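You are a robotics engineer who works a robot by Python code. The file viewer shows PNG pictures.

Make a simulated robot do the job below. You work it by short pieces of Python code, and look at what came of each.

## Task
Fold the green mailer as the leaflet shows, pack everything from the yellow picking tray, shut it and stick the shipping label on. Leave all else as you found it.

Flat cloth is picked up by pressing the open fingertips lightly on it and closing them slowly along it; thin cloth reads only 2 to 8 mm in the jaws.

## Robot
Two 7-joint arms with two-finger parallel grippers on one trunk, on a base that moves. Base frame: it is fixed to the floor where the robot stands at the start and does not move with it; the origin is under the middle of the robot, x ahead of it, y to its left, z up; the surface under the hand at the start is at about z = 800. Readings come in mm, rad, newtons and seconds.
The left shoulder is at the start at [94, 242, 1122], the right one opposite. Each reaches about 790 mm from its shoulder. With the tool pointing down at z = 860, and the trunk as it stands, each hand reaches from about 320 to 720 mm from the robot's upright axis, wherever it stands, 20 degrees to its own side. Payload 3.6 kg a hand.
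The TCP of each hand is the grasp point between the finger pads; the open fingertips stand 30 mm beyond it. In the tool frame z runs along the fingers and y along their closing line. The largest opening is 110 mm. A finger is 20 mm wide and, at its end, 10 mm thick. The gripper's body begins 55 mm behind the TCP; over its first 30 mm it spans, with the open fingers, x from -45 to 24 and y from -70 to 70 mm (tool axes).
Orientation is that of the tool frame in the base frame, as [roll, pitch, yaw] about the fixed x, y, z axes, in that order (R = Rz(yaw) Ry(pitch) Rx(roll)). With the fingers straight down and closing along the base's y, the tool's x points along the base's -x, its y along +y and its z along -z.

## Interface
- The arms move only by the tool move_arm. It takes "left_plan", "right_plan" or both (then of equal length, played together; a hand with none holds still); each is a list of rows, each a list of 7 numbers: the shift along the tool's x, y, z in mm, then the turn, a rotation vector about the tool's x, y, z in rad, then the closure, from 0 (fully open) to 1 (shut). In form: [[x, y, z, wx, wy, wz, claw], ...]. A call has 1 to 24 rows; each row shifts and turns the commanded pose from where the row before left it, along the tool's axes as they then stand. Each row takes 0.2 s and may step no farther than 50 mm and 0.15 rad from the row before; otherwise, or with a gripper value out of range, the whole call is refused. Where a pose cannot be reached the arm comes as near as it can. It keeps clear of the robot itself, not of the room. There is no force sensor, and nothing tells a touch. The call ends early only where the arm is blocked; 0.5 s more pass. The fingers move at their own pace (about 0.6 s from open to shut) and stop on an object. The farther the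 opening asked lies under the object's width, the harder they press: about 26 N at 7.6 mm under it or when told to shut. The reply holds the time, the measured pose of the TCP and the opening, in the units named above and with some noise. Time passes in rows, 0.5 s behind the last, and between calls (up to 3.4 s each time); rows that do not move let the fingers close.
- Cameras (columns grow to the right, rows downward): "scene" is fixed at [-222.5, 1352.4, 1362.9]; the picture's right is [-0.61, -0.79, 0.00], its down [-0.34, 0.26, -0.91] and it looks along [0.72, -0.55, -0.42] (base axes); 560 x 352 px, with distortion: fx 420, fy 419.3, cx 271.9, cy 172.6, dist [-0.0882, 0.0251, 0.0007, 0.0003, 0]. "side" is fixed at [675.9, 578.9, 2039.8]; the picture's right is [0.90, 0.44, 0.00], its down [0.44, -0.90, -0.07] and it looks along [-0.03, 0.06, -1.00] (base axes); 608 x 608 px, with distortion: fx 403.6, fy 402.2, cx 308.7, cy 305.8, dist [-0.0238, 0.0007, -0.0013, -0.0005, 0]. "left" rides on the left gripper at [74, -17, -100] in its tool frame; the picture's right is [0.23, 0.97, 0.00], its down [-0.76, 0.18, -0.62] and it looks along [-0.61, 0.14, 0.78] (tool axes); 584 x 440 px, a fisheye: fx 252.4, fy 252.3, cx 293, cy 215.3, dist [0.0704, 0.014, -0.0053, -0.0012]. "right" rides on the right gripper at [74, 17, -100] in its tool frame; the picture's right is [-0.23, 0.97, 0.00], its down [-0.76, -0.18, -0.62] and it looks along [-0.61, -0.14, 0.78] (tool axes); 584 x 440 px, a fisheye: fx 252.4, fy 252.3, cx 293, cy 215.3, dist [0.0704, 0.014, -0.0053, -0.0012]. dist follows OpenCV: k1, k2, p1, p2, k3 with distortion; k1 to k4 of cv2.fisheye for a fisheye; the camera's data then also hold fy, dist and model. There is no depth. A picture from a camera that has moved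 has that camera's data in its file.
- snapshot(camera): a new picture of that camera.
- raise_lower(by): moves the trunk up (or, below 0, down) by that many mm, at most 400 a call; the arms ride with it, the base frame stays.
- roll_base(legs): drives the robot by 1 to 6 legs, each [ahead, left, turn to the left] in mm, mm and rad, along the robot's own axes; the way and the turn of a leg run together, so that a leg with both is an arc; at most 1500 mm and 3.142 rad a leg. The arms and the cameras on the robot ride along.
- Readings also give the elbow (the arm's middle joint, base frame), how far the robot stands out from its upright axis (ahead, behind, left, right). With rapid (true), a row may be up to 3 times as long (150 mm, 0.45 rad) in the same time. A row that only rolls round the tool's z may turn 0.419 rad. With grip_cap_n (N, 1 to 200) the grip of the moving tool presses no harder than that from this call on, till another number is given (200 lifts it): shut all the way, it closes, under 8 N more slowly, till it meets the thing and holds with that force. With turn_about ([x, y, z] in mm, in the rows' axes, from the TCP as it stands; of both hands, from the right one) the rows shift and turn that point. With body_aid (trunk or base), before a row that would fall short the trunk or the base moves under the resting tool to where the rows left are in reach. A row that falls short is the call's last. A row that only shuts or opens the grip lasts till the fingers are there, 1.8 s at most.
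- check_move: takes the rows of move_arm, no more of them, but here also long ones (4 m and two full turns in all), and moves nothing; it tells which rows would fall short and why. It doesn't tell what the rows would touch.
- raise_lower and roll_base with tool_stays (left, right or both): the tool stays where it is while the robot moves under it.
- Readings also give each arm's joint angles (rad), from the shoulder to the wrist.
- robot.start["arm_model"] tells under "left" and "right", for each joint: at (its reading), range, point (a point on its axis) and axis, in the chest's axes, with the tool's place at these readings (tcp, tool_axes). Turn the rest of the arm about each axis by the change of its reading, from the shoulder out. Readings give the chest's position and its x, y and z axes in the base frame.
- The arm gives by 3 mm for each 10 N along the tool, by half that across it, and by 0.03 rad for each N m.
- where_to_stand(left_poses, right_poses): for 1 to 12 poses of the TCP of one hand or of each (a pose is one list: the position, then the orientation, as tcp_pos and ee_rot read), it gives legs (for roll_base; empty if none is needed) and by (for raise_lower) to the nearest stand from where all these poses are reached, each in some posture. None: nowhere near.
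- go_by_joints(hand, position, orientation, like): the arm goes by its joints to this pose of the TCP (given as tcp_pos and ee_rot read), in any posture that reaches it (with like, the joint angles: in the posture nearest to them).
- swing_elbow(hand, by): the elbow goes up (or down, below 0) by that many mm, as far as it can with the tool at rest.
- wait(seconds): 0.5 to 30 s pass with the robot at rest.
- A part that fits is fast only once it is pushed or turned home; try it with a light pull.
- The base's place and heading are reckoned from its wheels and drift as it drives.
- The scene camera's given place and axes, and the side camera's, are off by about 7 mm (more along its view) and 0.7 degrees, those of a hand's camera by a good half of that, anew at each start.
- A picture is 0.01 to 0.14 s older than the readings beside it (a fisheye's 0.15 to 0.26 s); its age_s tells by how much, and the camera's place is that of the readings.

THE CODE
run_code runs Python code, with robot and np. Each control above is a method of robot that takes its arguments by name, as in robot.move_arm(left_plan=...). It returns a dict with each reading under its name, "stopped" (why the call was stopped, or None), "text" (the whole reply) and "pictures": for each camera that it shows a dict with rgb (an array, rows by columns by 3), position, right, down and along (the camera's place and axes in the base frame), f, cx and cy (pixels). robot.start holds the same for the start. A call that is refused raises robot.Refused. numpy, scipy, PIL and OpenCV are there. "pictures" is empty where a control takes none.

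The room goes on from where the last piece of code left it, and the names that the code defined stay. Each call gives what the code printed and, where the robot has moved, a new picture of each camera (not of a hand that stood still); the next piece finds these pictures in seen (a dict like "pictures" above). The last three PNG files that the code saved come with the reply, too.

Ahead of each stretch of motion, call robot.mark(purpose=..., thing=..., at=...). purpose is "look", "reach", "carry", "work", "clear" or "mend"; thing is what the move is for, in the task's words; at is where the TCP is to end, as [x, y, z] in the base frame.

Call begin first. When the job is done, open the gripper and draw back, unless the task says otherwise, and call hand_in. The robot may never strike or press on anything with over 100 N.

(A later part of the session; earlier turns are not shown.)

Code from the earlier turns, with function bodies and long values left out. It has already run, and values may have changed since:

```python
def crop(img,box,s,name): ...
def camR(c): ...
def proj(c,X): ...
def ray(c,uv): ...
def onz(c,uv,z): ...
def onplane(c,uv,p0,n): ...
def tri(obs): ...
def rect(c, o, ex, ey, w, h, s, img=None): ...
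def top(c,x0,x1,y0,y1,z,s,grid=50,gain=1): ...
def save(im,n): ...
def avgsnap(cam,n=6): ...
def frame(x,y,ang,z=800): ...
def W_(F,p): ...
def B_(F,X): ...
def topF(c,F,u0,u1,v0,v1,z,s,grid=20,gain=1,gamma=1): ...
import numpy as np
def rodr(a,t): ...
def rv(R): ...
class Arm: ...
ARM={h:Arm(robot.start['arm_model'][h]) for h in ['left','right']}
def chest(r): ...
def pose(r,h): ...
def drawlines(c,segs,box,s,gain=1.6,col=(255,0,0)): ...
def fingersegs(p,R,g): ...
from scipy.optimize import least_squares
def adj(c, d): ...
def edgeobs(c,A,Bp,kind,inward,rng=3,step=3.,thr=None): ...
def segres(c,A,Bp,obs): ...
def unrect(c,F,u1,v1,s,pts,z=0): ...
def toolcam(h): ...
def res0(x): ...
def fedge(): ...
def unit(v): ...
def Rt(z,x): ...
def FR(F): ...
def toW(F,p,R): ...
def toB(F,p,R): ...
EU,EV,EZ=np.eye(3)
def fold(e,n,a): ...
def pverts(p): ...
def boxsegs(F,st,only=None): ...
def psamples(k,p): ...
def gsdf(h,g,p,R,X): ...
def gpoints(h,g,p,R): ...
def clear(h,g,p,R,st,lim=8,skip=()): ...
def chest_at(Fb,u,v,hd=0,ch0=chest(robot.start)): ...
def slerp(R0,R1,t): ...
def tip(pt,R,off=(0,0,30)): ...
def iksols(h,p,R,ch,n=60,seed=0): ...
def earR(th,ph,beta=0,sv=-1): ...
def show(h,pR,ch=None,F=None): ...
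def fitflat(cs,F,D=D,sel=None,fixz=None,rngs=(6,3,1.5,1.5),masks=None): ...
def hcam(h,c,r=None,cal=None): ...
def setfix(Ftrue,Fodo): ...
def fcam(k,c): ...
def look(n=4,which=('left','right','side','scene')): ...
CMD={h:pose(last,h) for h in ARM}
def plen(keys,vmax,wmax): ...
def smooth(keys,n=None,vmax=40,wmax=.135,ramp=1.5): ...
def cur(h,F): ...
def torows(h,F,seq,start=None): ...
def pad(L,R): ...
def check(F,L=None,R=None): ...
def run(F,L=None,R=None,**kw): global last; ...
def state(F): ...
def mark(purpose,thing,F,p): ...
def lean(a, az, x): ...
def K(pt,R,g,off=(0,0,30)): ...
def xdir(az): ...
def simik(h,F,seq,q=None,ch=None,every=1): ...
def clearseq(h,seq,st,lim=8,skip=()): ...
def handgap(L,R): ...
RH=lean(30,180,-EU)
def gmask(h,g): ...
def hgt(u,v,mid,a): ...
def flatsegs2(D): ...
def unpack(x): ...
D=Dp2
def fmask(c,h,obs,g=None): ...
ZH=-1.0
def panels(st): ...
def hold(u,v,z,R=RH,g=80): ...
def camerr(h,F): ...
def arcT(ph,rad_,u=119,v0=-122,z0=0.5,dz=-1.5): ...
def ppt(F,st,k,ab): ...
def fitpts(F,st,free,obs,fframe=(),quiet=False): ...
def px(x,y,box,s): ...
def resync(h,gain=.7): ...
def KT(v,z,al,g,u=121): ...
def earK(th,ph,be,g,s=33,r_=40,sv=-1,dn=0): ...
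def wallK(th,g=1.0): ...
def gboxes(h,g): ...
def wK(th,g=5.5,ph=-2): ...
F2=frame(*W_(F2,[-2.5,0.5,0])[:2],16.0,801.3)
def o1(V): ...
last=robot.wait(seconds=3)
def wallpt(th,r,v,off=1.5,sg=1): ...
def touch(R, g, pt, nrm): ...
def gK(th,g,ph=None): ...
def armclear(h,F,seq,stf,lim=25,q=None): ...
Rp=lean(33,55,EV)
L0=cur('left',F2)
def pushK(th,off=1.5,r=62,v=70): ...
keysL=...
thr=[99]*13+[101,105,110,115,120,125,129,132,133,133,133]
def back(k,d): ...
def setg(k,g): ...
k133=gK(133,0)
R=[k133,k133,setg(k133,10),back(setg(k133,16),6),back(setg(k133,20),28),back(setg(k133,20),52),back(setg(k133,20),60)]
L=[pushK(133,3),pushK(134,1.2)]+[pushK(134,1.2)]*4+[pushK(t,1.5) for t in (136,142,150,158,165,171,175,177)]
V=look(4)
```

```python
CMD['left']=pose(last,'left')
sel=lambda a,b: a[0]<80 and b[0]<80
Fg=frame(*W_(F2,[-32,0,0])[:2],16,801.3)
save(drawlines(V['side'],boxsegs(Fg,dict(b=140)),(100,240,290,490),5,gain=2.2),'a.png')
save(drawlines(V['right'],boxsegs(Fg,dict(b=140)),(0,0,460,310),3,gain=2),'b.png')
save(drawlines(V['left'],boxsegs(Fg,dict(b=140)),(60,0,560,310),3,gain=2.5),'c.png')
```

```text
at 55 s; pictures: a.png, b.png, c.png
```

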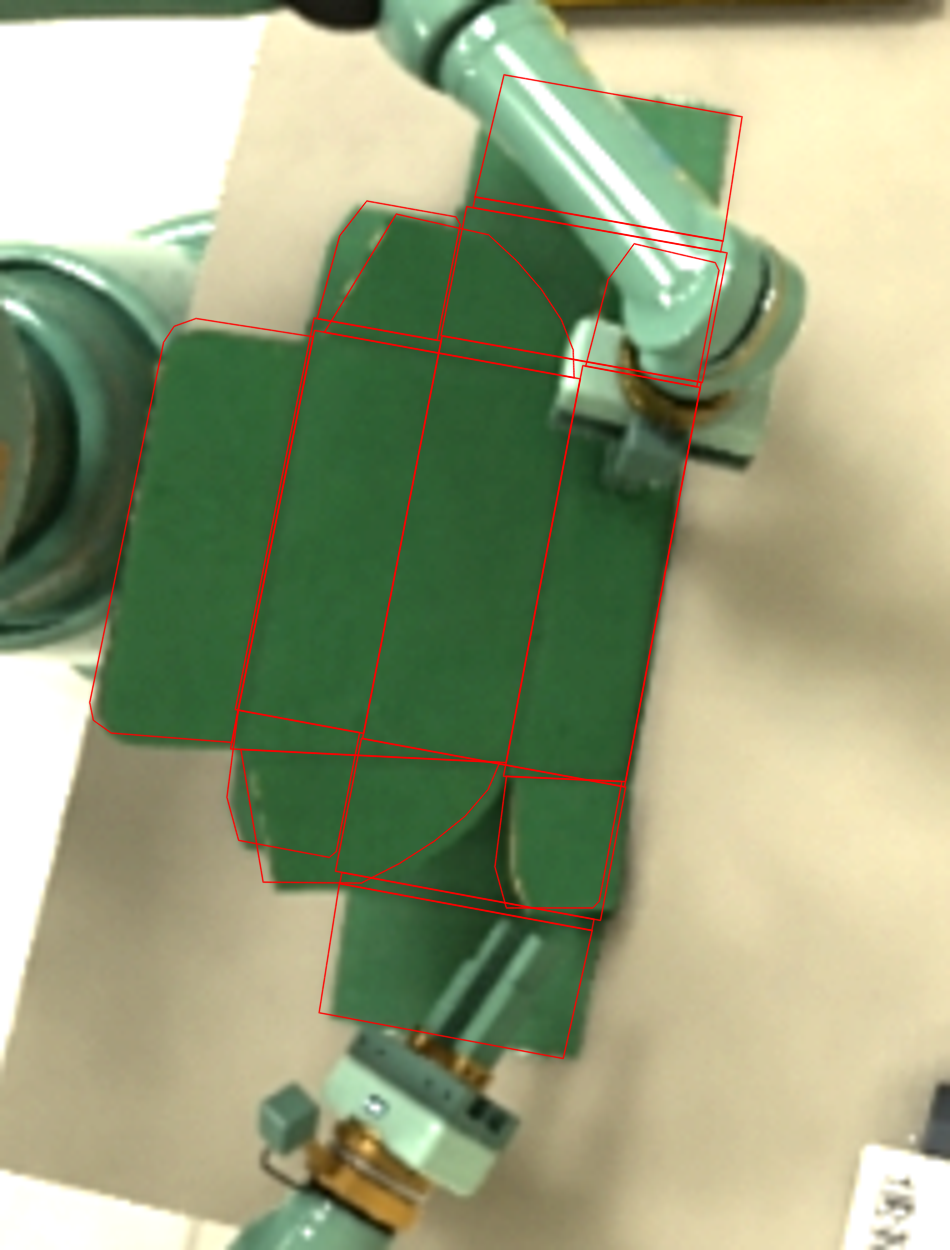

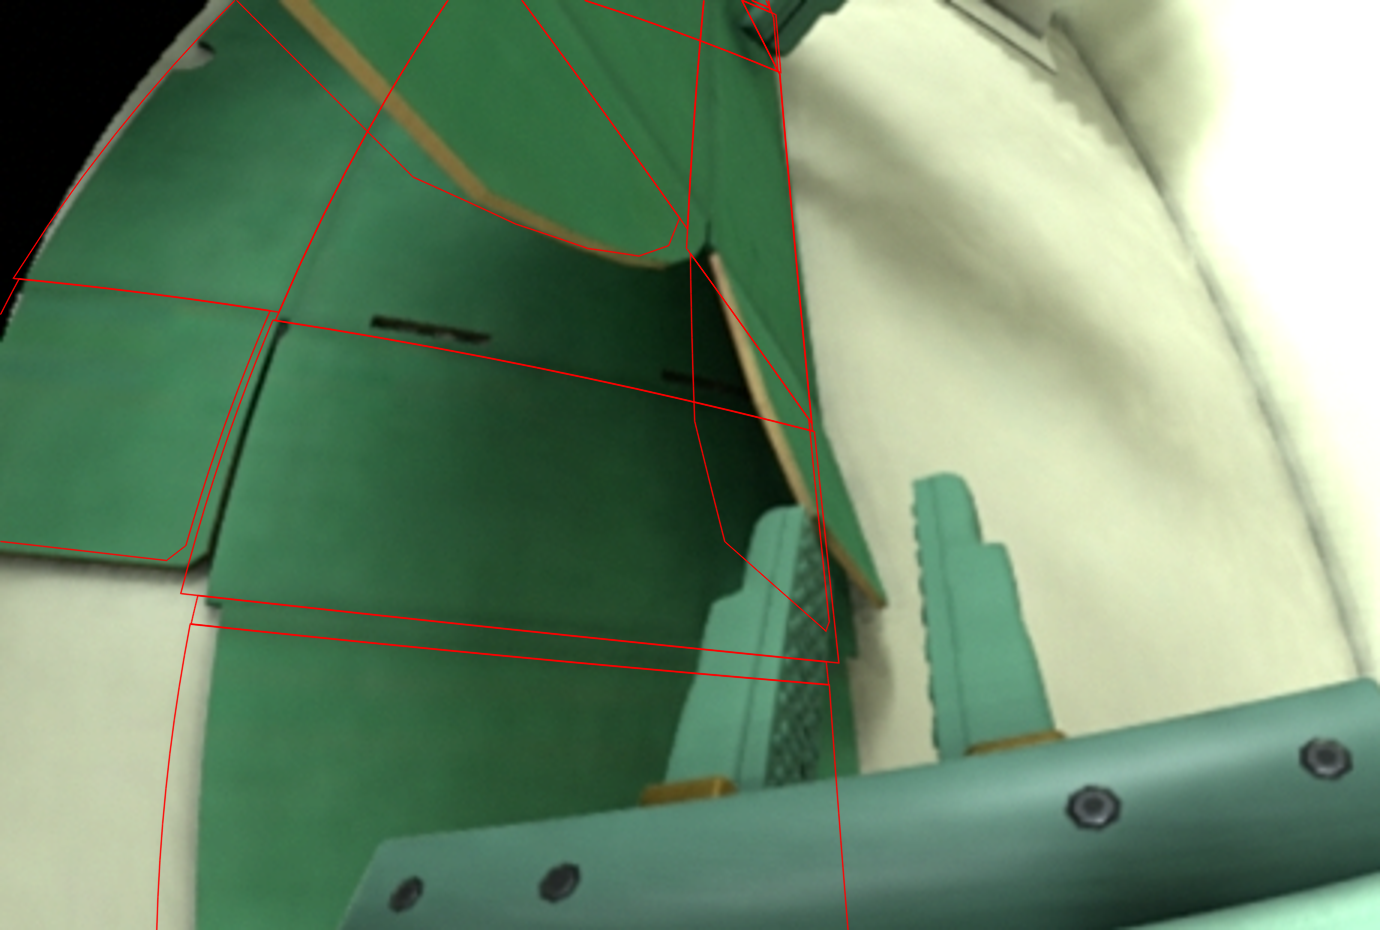

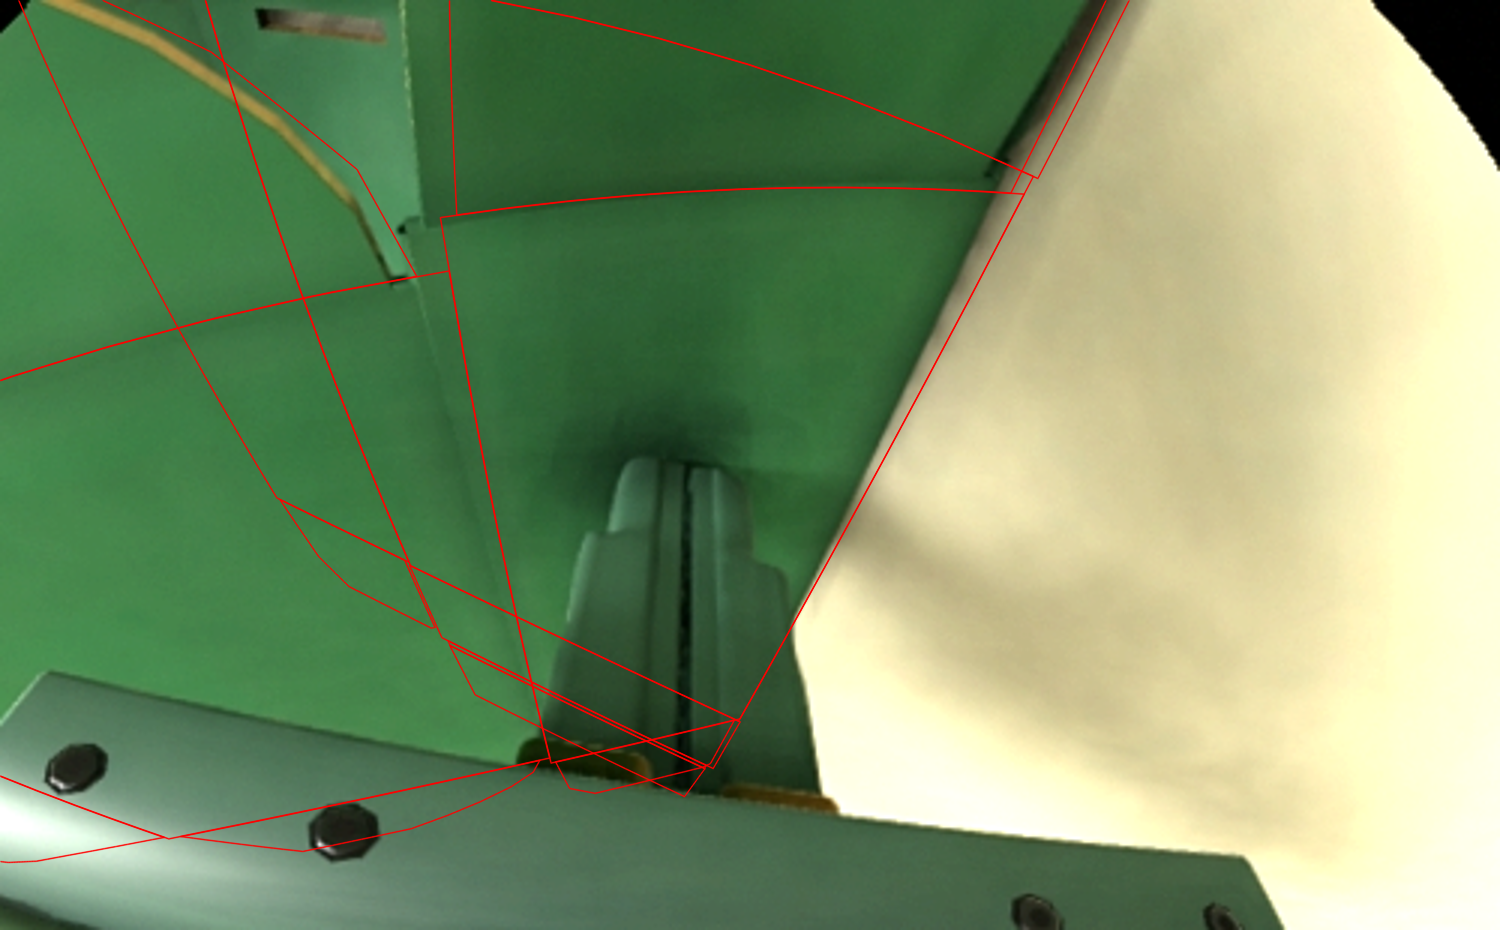

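```python
sb=(100,240); rb=(0,0); lb=(60,0)
ob=[(V['right'],'base',(-81.3,-123),px(283,328,rb,3)),(V['right'],'sR',(81.5,-82),px(207,603,rb,3)),(V['right'],'sR',(81.5,82),px(857,657,rb,3)),
(V['right'],'eBR',(0,78.3),px(714,256,rb,3)),(V['right'],'eBR',(77.2,6),px(881,603,rb,3)),(V['right'],'fR',(71.3,73),px(480,197,rb,3)),(V['right'],'eBR',(77.2,62.5),px(815,517,rb,3)),
(V['left'],'b',(80.2,122),px(400,230,lb,3)),(V['left'],'b',(0,122),px(997,178,lb,3)),
(V['side'],'iL',(78.3,75.3),px(731,112,sb,5)),(V['side'],'iR',(78.3,-75.3),px(331,1018,sb,5)),(V['side'],'iR',(78.3,75.3),px(577,1060,sb,5)),(V['side'],'fR',(71.3,128),px(275,890,sb,5))]
F3,st=fitpts(Fg,dict(b=140,eBR=-15),['b','eBR','lid'],ob,fframe=('x','y','a'))
for h in ARM: print(h,clear(h,last[h+'_finger_gap'],*toB(F3,*pose(last,h)),st,15)); 
pn=panels(st)['b']; p,Q=toB(F3,*pose(last,'left'))
for c in [(10,-9,30),(-10,-9,30),(10,9,30),(-10,9,30)]: X=p+Q@c-pn[0]; print(c,round(X@pn[1],1),round(X@pn[2],1),round(X@pn[3],2))
save(drawlines(V['right'],boxsegs(F3,st),(150,50,400,290),5,gain=2.5),'b.png')
```

```text
{'b': 137.4, 'eBR': -9.1, 'lid': 1.4} [-0.7 -1.2  0. ] 18.01 res [ 0.9 -0.4 -0.8  3.3  0.2  0.6  0.5 -1.1  1.7  3.6 -0.9 -6.3  0.   1.8  2.8 -0.7 -0.2 -2.5 -1.3 -0.1  0.4  0.6  0.3 -0.3  0.2  0.7]
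left ['b:tip-:1']
right ['eBR:tip-:9']
(10, -9, 30) 51.7 71.1 -1.67
(-10, -9, 30) 57.3 53.5 -9.26
(10, 9, 30) 35.5 69.2 -9.12
(-10, 9, 30) 41.1 51.5 -16.7
at 55 s; pictures: b.png
```

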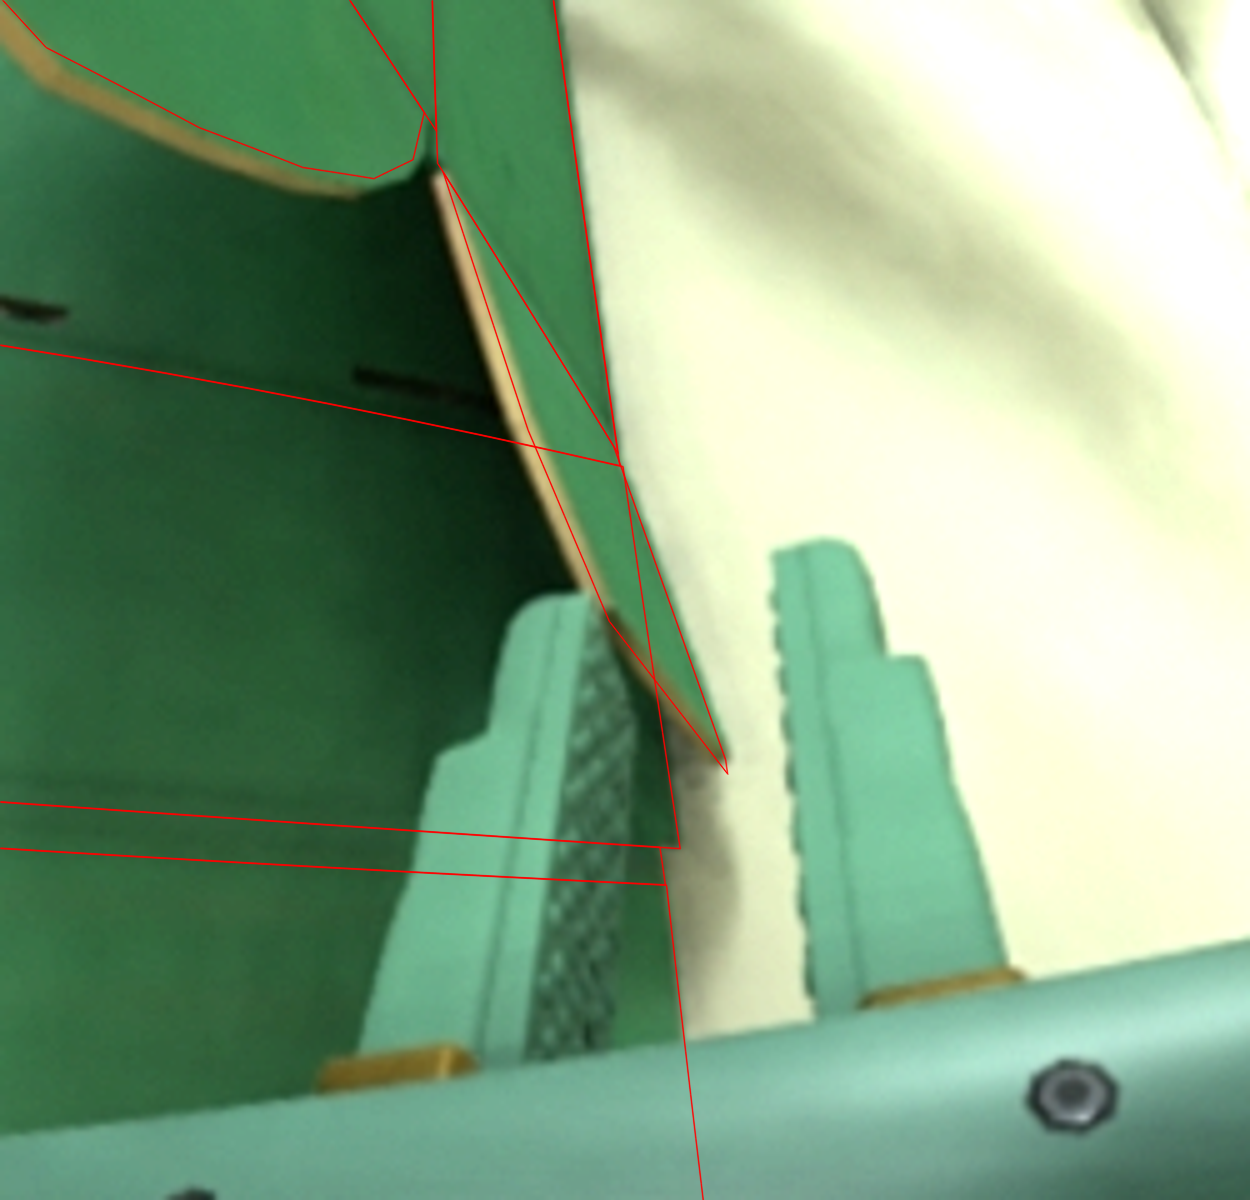

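```python
selR=lambda a,b: (a[0]<79 and b[0]<79 and a[1]<-100 and b[1]<-100) or (max(a[0],b[0])<-100)
Fr=fitflat([('right',V['right'])],F3,D,sel=selR,rngs=(5,3,1.5),fixz=801.3); print(B_(F3,Fr['o']),Fr['ang'])
F3=frame(*((F3['o']+Fr['o'])/2)[:2],(F3['ang']+Fr['ang'])/2,801.3)
resync('right',.7)
k=earK(134,-4,30,26,33,56.5)
R=smooth([cur('right',F3),back(k,45),k],n=6,ramp=1.2)
clearseq('right',R,st,8); check(F3,R=R)
```

```text
fit [420.36 399.11  17.31 801.3 ] n 25 med 0.07
[2.82 1.72 0.  ] 17.30559334613734
right 6 rows, max step 17.7 0.051
every row is in reach
at 55 s; pictures: scene, side
```

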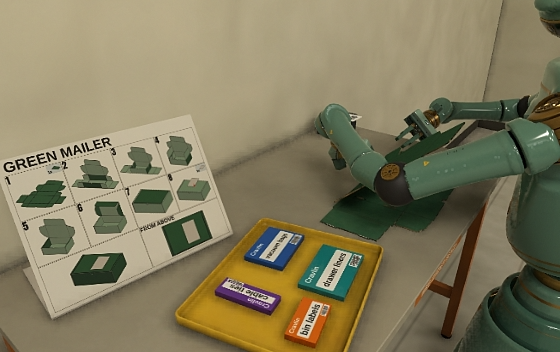

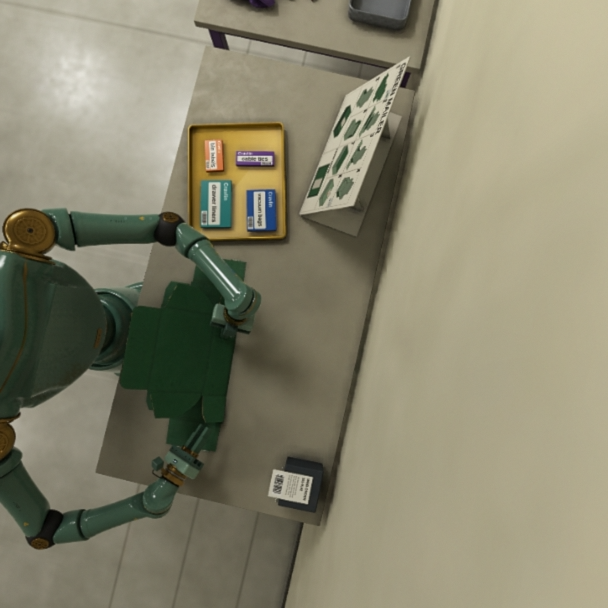

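```python
mark('mend','green mailer',F3,k[0])
L0=cur('left',F3); nrm=-fold(EU,EZ,137)[1]
R=R+[setg(k,0)]
L=[L0]*6+[(L0[0]+nrm*1.5,L0[1],0)]
run(F3,L,R)
V=look(2,('right',))
save(drawlines(V['right'],boxsegs(F3,dict(b=135,eBR=-4)),(150,50,400,290),4,gain=2.5),'b.png')
```

```text
left tip [54.3 61.5 38.3] err [1.8 0.6 0.1] [ 0.2  0.  -0.2] gap 0.4 q [ 1.21  0.39 -0.88  1.28  2.25 -2.12 -0.08] elb [-109.  322.  176.]
right tip [  42.9 -157.8   41.3] err [-0.6 -3.   0. ] [ 0.1 -0.1  0.4] gap 2.2 q [ 0.8   0.91 -0.85  1.73 -1.36  0.86 -2.24] elb [-277. -480.  158.]
t 56.6 chest [32.9, 272.6, 1126.7]
at 57 s; pictures: scene, right, side, b.png
```

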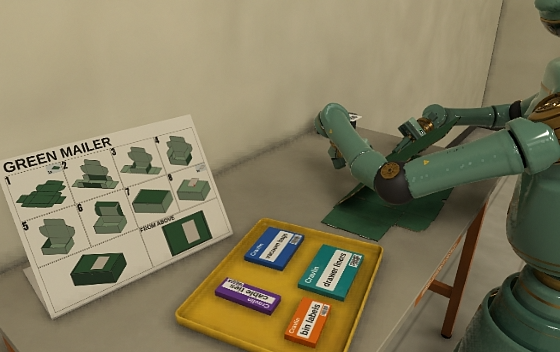

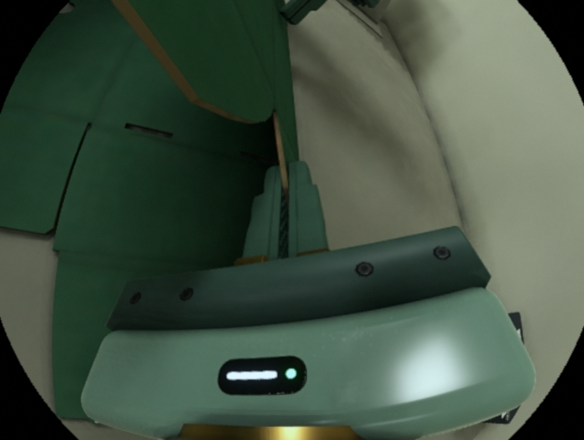

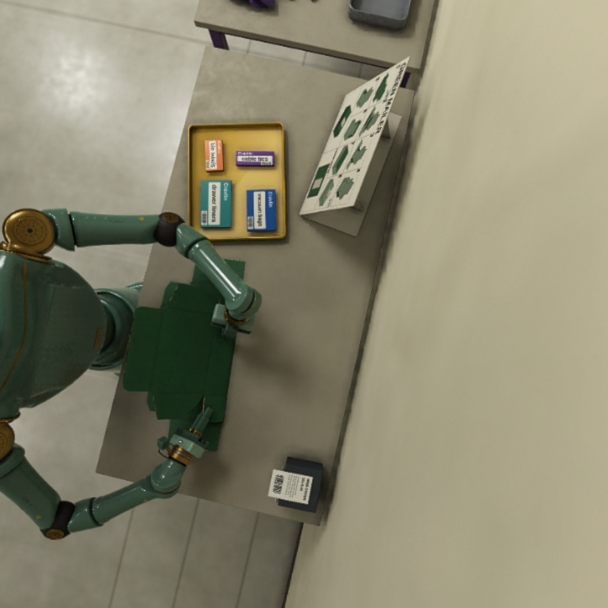

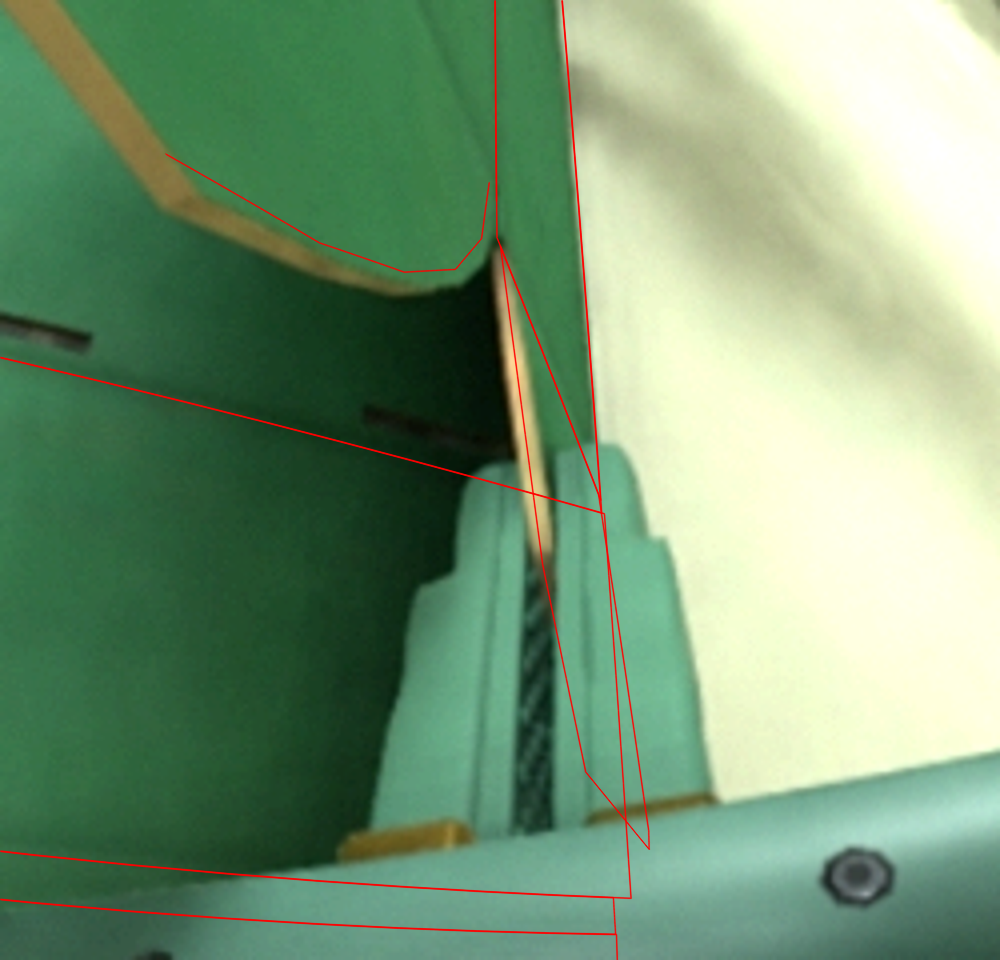

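```python
resync('left',.7)
RHL=lean(35,100,-EU)   # later holding attitude of the left hand
L0=cur('left',F3)
L=smooth([L0,pushK(133,30,v=100),K([85,225,88],slerp(Rp,RHL,.15),0),K([45,255,85],slerp(Rp,RHL,.55),0),K([5,215,70],slerp(Rp,RHL,.9),0)],n=20,ramp=1.5)
thr=[134]*7+[132,128,122,115,108,101,94,87,81,77,75]; phr=[-4]*7+[-3,-2,-1]+[0]*8
R=[earK(t,p_,30,0,33,56.5) for t,p_ in zip(thr,phr)]; R+= [setg(R[-1],30),setg(R[-1],80)]; thr+=[75,75]
clearseq('left',L[2:],lambda i:dict(b=thr[i+2]),15); armclear('left',F3,L,lambda i:dict(b=thr[i])); check(F3,L,R)
run(F3,L,R)
V=look(4)
save(drawlines(V['scene'],boxsegs(F3,dict(b=60)),(250,50,480,260),5),'a.png')
save(drawlines(V['right'],boxsegs(F3,dict(b=60)),(60,0,560,310),3,gain=2),'b.png')
```

```text
left 20 rows, max step 33.9 0.093
right 20 rows, max step 8.7 0.123
every row is in reach
left tip [  5.4 214.8  68.5] err [ 0.4 -0.3 -1.4] [ 0.1 -0.2 -0.2] gap 0.0 q [ 0.98  1.14 -0.84  1.94  2.14 -1.45  0.91] elb [-243.  510.  230.]
right tip [  95.1 -155.4   54.2] err [-0.7 -0.4  0.6] [0.1 0.1 0.1] gap 79.8 q [ 1.3   0.58 -1.16  0.98 -1.39  1.66 -1.8 ] elb [-158. -403.  204.]
t 61.1 chest [32.7, 272.4, 1127.0]
at 61 s; pictures: scene, right, left, side, a.png, b.png
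```

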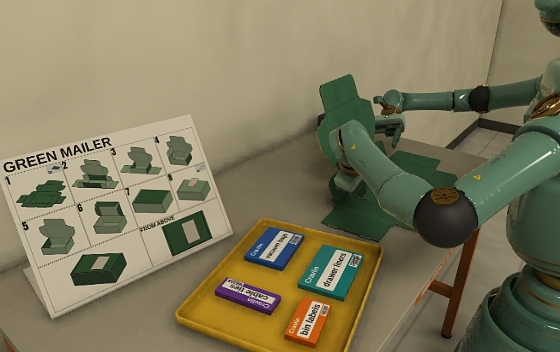

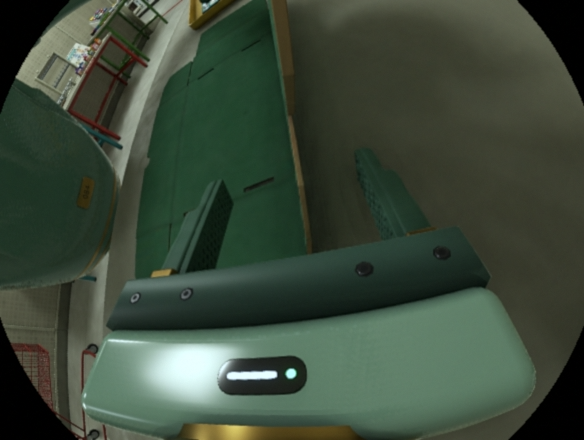

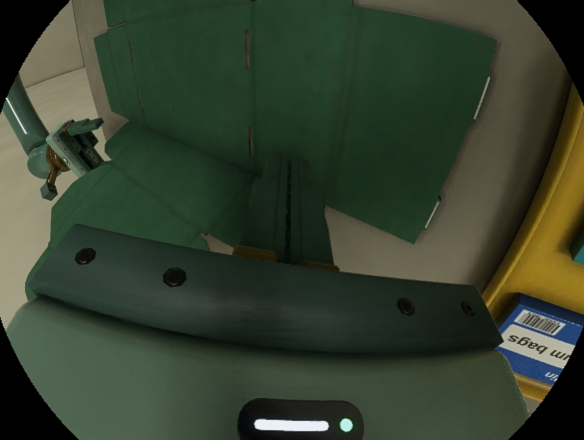

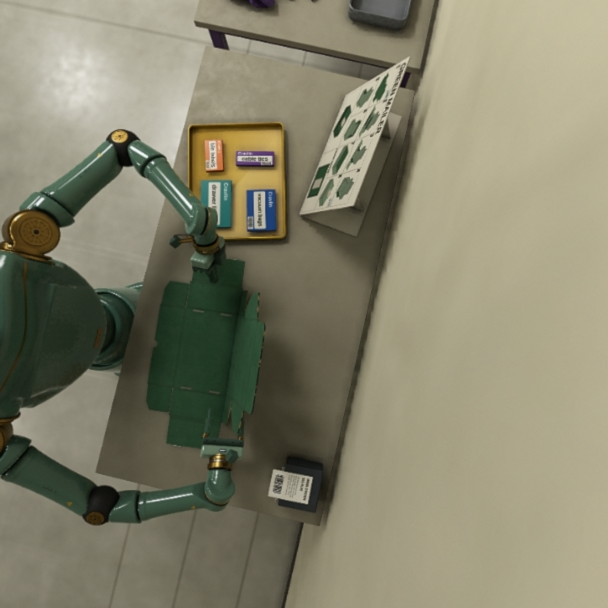

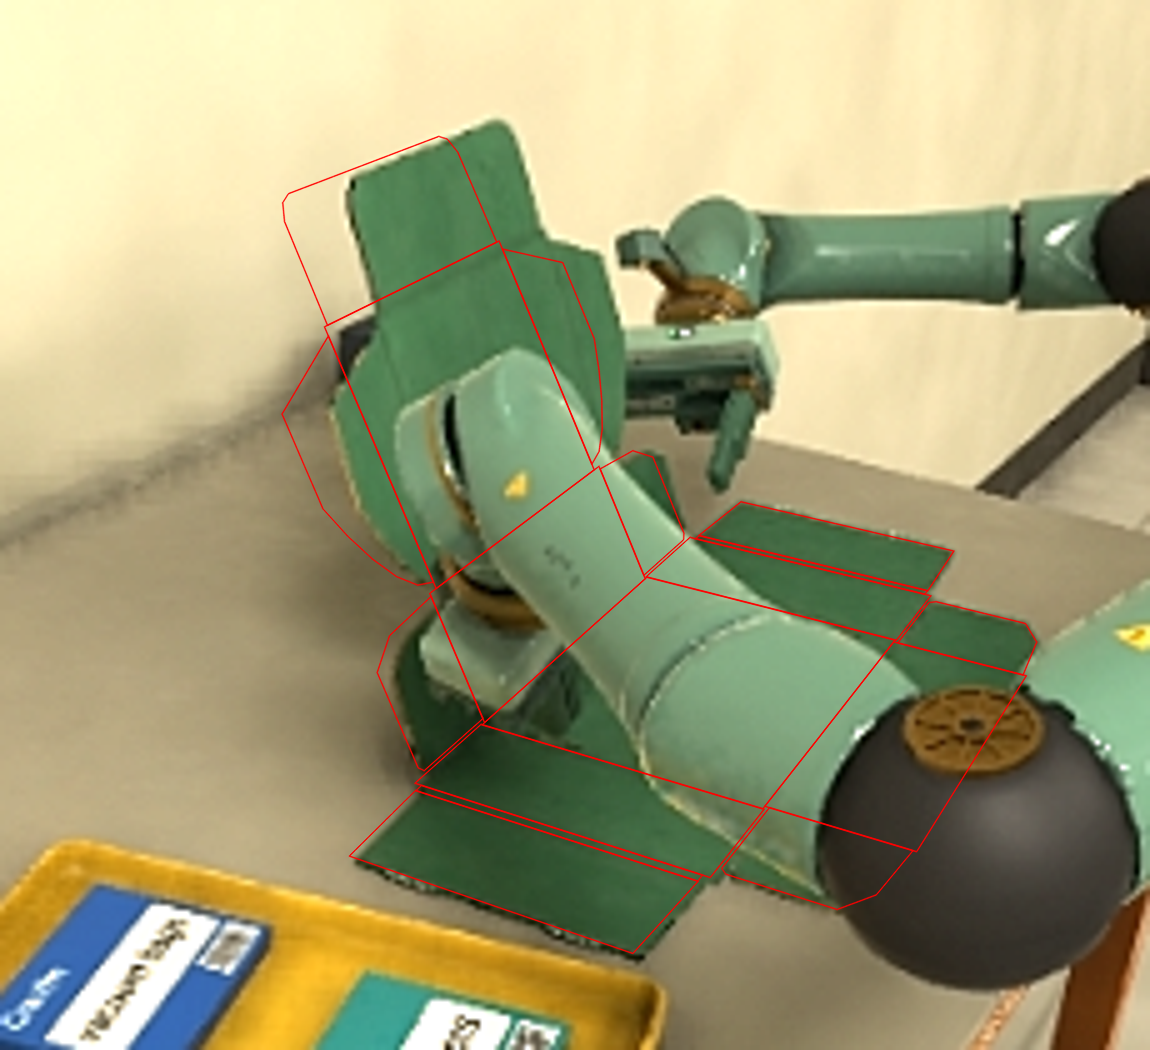

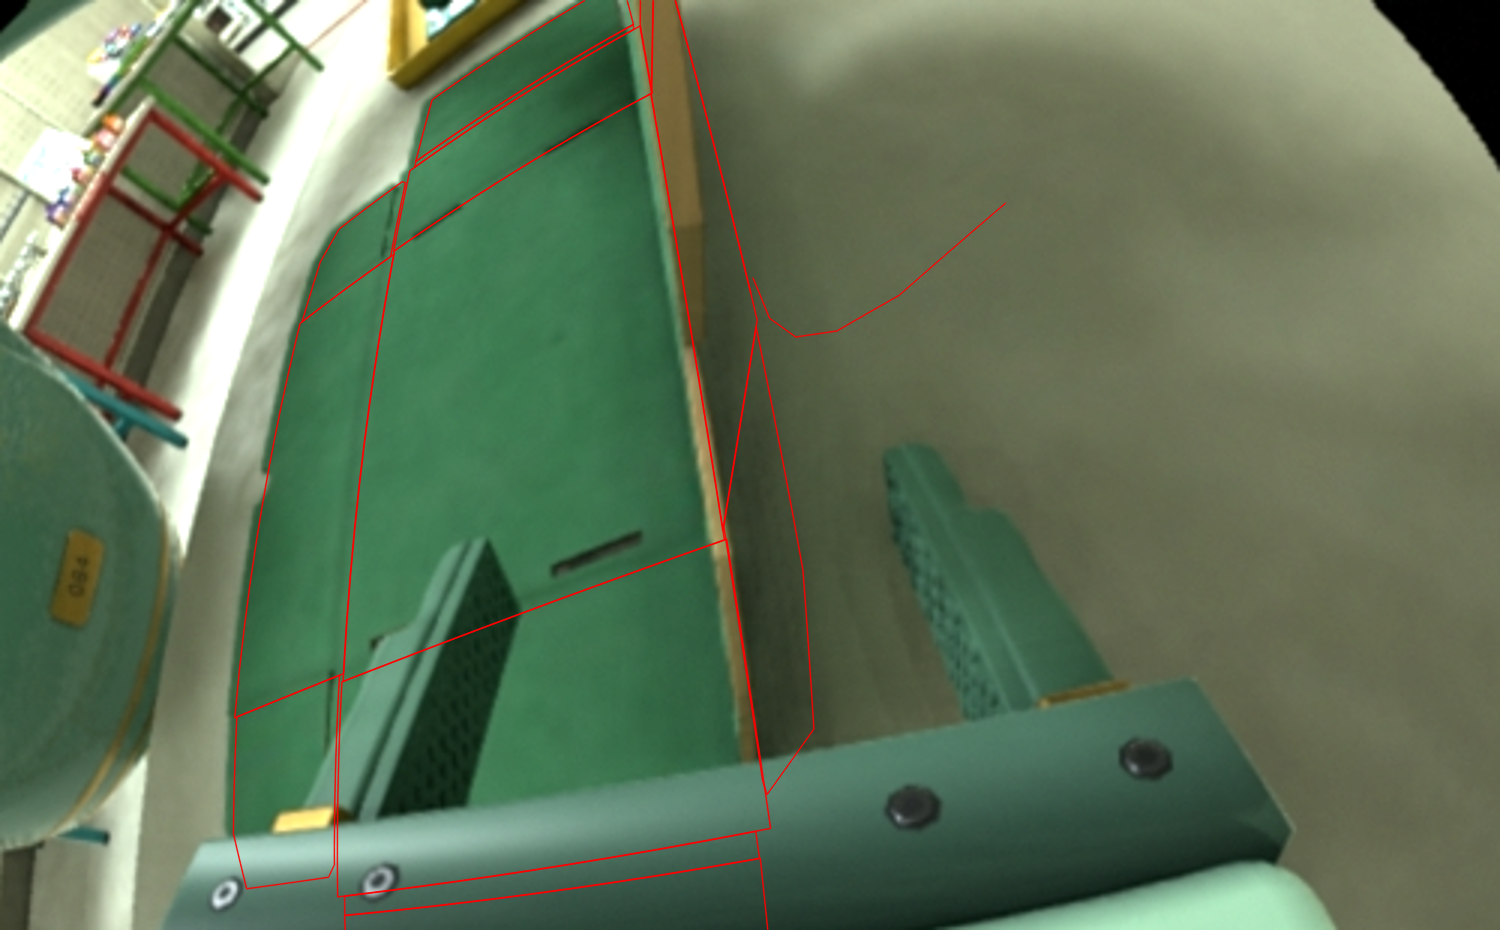

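```python
def edgefit(F,st,free,cs,edges,fframe=(),rngs=(6,3,2),quiet=False):
    # edges: (camera key, panel, a, b) in panel coords; strongest colour edge near the model line
    def mk(x):
        s=dict(st); s.update(zip(free,x)); b=dict(x=F['o'][0],y=F['o'][1],a=F['ang'],z=F['o'][2]); b.update(zip(fframe,x[len(free):])); return frame(b['x'],b['y'],b['a'],b['z']),s
    b=dict(x=F['o'][0],y=F['o'][1],a=F['ang'],z=F['o'][2]); x=np.array([st.get(k,0) for k in free]+[b[k] for k in fframe],float)
    for rng in rngs:
        Fx,s=mk(x); O=[]
        for ck,k,a,b_ in edges:
            A,Bp=ppt(Fx,s,k,a),ppt(Fx,s,k,b_); cen=W_(Fx,pverts(panels(s)[k]).mean(0)); inw=cen-A; d=unit(Bp-A); inw=unit(inw-d*(inw@d))
            ob=fmask(cs[ck],ck,edgeobs(cs[ck],A+(Bp-A)*.08,A+(Bp-A)*.92,1,inw,rng=rng,thr=6))
            if len(ob): O.append((cs[ck],k,a,b_,ob))
        def f(x):
            Fx,s=mk(x); return np.concatenate([segres(c,ppt(Fx,s,k,a),ppt(Fx,s,k,b_),ob)/.5 for c,k,a,b_,ob in O])
        r=least_squares(f,x,loss='cauchy'); x=r.x
    Fx,s=mk(x)
    if not quiet: print({k:round(float(s[k]),1) for k in free},B_(F,Fx['o']).round(1),round(Fx['ang'],2),'n',len(r.fun),'med',np.median(np.abs(r.fun*.5)).round(2))
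    return Fx,s
selF=lambda a,b: a[0]<79 and b[0]<79
F4=fitflat([(h,V[h]) for h in ('left','right','side')],F3,D,sel=selF,rngs=(4,2,1.5),fixz=801.6); print(B_(F3,F4['o']))
lidE=[('scene','t',3,4),('scene','t',0,1),('scene','t',6,7),('scene','fR',5,6)]
_,st=edgefit(F4,dict(b=68),['b'],V,lidE)
for i in range(2):
    last=robot.wait(seconds=2); V2=look(3,('scene',)); _,st=edgefit(F4,st,['b'],V2,lidE)
V=look(3)
save(drawlines(V['right'],boxsegs(F4,st),(60,0,560,310),3,gain=2),'b.png')
save(drawlines(V['left'],boxsegs(F4,st),(0,0,560,310),2.7,gain=2),'a.png')
```

```text
fit [416.6  398.75  17.87 801.6 ] n 263 med 0.19
[-2.29  1.66  0.3 ]
{'b': 67.9} [0. 0. 0.] 17.87 n 23 med 0.2
{'b': 67.9} [0. 0. 0.] 17.87 n 23 med 0.28
{'b': 67.9} [0. 0. 0.] 17.87 n 23 med 0.28
at 65 s; pictures: scene, side, b.png, a.png
```

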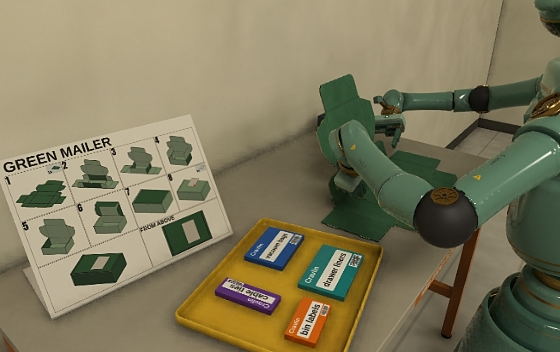

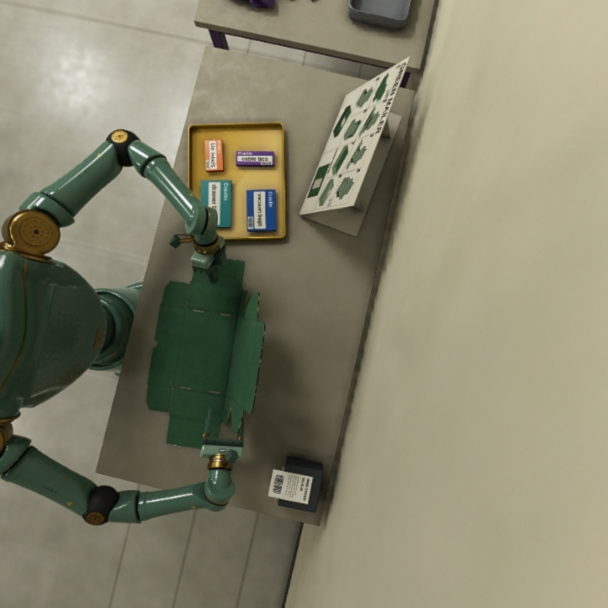

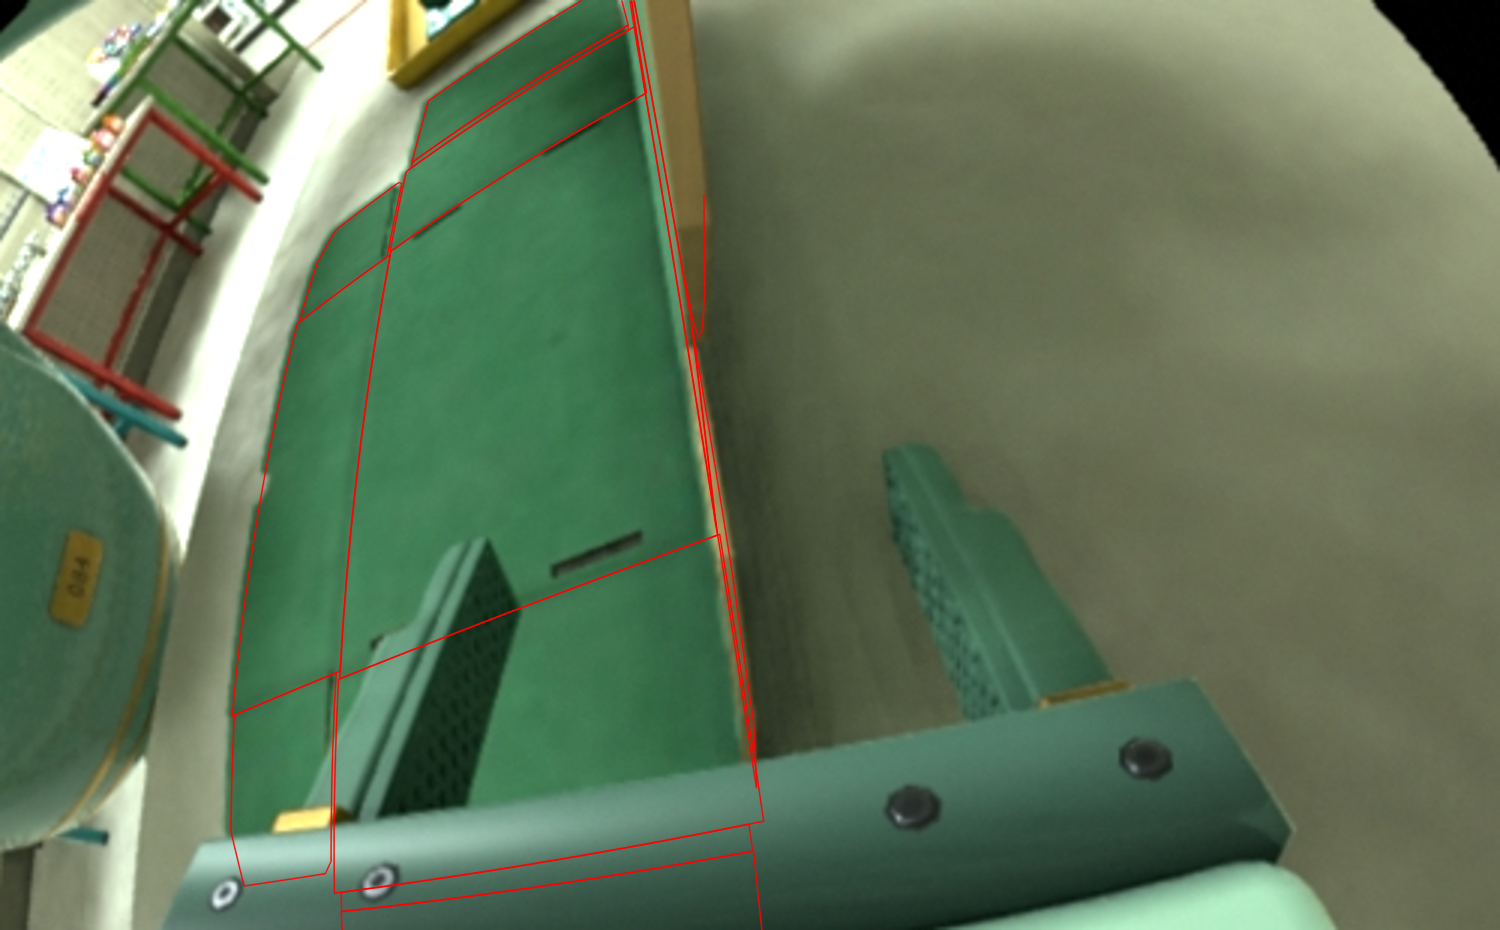

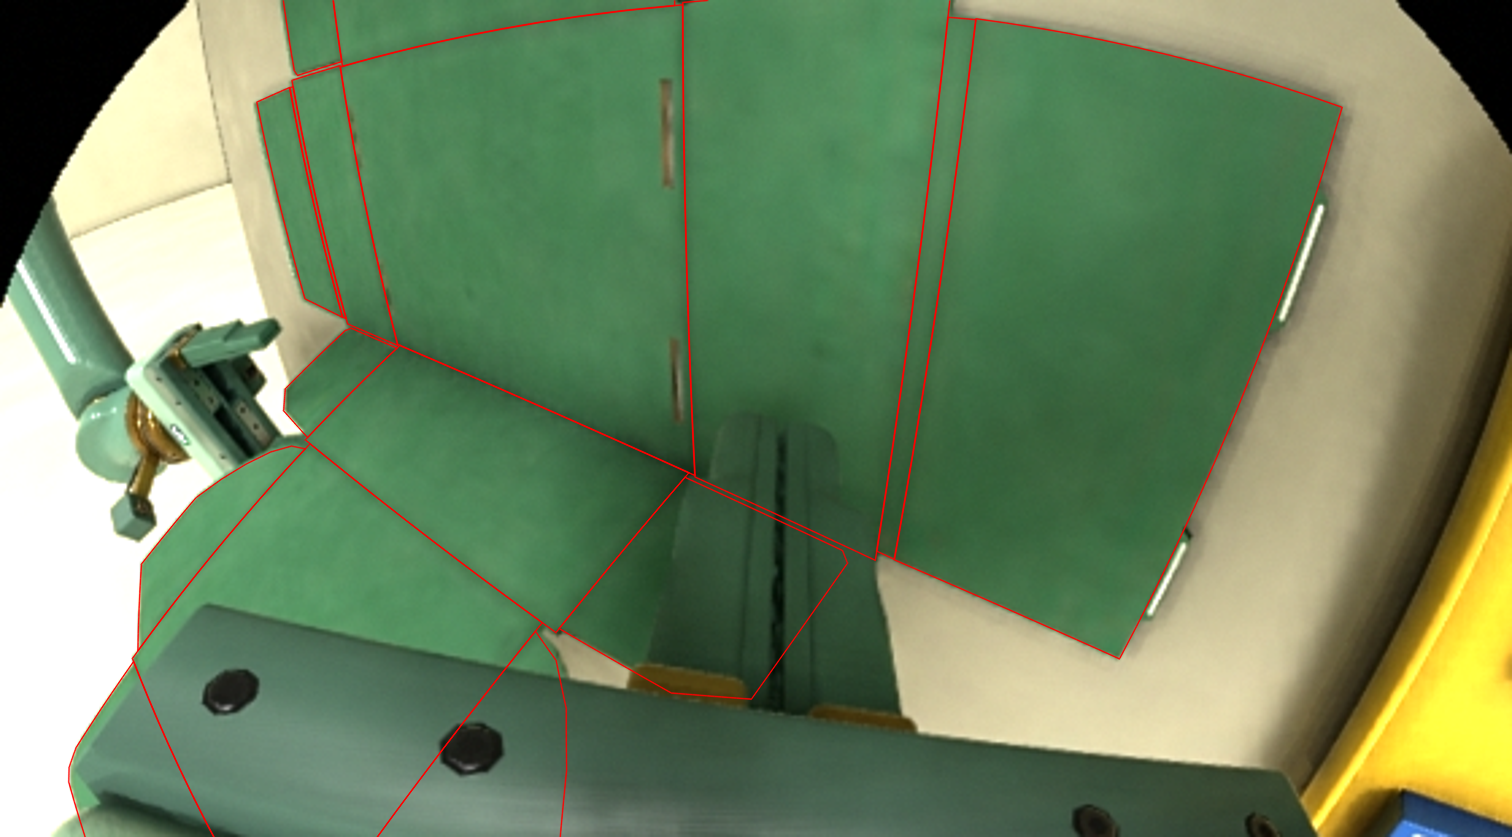

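```python
resync('left',.7); resync('right',.7)
st=dict(b=68)
print(B_(F4,[-35.9,256.4,0]))
RHL=lean(35,95,-EU)
def holdL(u,v,z,R=RHL,g=0): return touch(R,g,np.array([u,v,z]),EZ)
RF=lean(2.5,180,EV); OF=(0,-55,30)
def KF(u,z,v=-42,R=RF): return K([u,v,z],R,110,OF)
R0=cur('right',F4)
R=smooth([R0,setg(back(R0,60),90),K([-20,-170,95],slerp(R0[1],RF,.6),110),KF(-160,45,-70),KF(-166,10)],n=20,ramp=1.5)
L=smooth([cur('left',F4),holdL(28,110,35),holdL(32,82,8),holdL(32,80,-3)],n=12,ramp=2)
clearseq('right',R,st,10); clearseq('left',L[:-3],st,10); check(F4,L,R); print(handgap(L,R)); simik('right',F4,R,every=5)
def frontK(th,h=17,itf=2):
    e,n=fold(-EU,EZ,th); o=np.array([-81.3,0,ZH])
    if th<=60: P=o+e*(80.2-itf)-n*1.3; return KF(P[0],P[2]-h)
    if th<=90: P=o+e*80.2-n*1.3; return KF(P[0]+itf*(90-th)/30,50)
    P=o+e*np.interp(th,[90,110,135],[51,58,64])-n*1.3; return KF(P[0],P[2])
tt=[16,30,45,60,75,90,105,120,135]; S=[frontK(t) for t in tt]
print(handgap([L[-1]],S)); clearseq('right',S,lambda i:dict(b=68,f=tt[i]),12,skip=['f']); clearseq('left',[L[-1]]*9,lambda i:dict(b=68,f=tt[i]),15,skip=['base','sL'])
```

```text
[-474.35    3.39 -801.6 ]
left 20 rows, max step 17.9 0.024
right 20 rows, max step 30.6 0.081
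every row is in reach
[362, 376, 375, 358, 340, 321, 300, 279, 258, 242, 230, 215, 192, 165, 139, 116, 98, 80, 58, 51]
0 [ 1.32  0.58 -1.17  0.96 -1.39  1.69 -1.83] 0.0 [-154. -407.  209.]
5 [ 1.43  0.75 -1.25  1.24 -1.51  1.66 -1.65] 0.0 [-173. -450.  247.]
10 [ 1.56  0.89 -1.38  1.91 -1.85  1.57 -1.06] 0.0 [-196. -481.  280.]
15 [ 1.71  0.57 -1.64  2.18 -2.21  1.7  -0.5 ] 0.0 [-127. -402.  302.]
19 [ 1.73  0.29 -1.83  2.08 -2.29  1.64 -0.29] 0.0 [ -95. -323.  298.]
[49, 55, 57, 49, 40, 38, 40, 39, 34]
right 0 ['base:tip+:7']
at 65 s; pictures: scene, side
```

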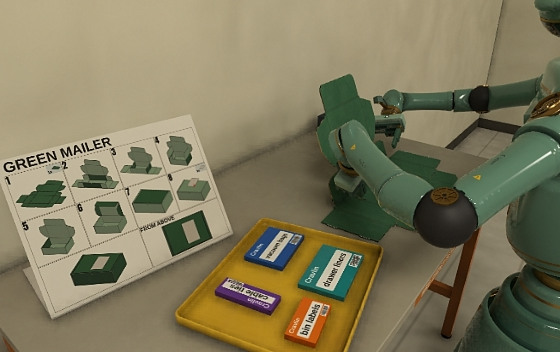

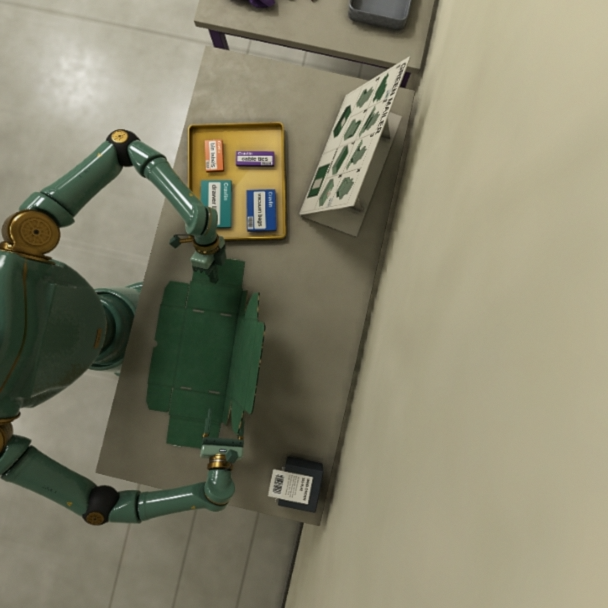

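```python
mark('reach','green mailer',F4,R[-1][0])
run(F4,L,R)
V=look(4,('right','left'))
selF=lambda a,b: a[0]<79 and b[0]<79
Fh=fitflat([('right',V['right'])],F4,D,sel=selF,rngs=(4,2,1.5)); p,Q=toB(Fh,*pose(last,'right')); print(B_(F4,Fh['o']),p+Q@OF,camerr('right',F4))
save(drawlines(V['right'],boxsegs(Fh,st),(60,0,540,300),3,gain=2),'b.png')
```

```text
left tip [31.3 73.8  6.3] err [-0.7  1.4  4.1] [-0.4 -0.1  0.1] gap 0.0 q [ 1.04  0.73 -1.02  1.81  1.77 -1.37  1.29] elb [-168.  419.  166.]
right tip [-111.9  -41.3   12.1] err [-0.8  0.8 -0.3] [-0.2 -0.1 -0.3] gap 109.5 q [ 1.58  0.32 -1.69  2.08 -2.45  1.84 -0.41] elb [-103. -329.  257.]
t 69.5 chest [31.3, 273.8, 1127.0]
fit [416.6  398.75  17.87 801.6 ] n 1 med 0.0
[0. 0. 0.] [-166.81  -41.02    9.68] [-0.34  1.38 -0.52]
at 69 s; pictures: scene, right, left, side, b.png
```

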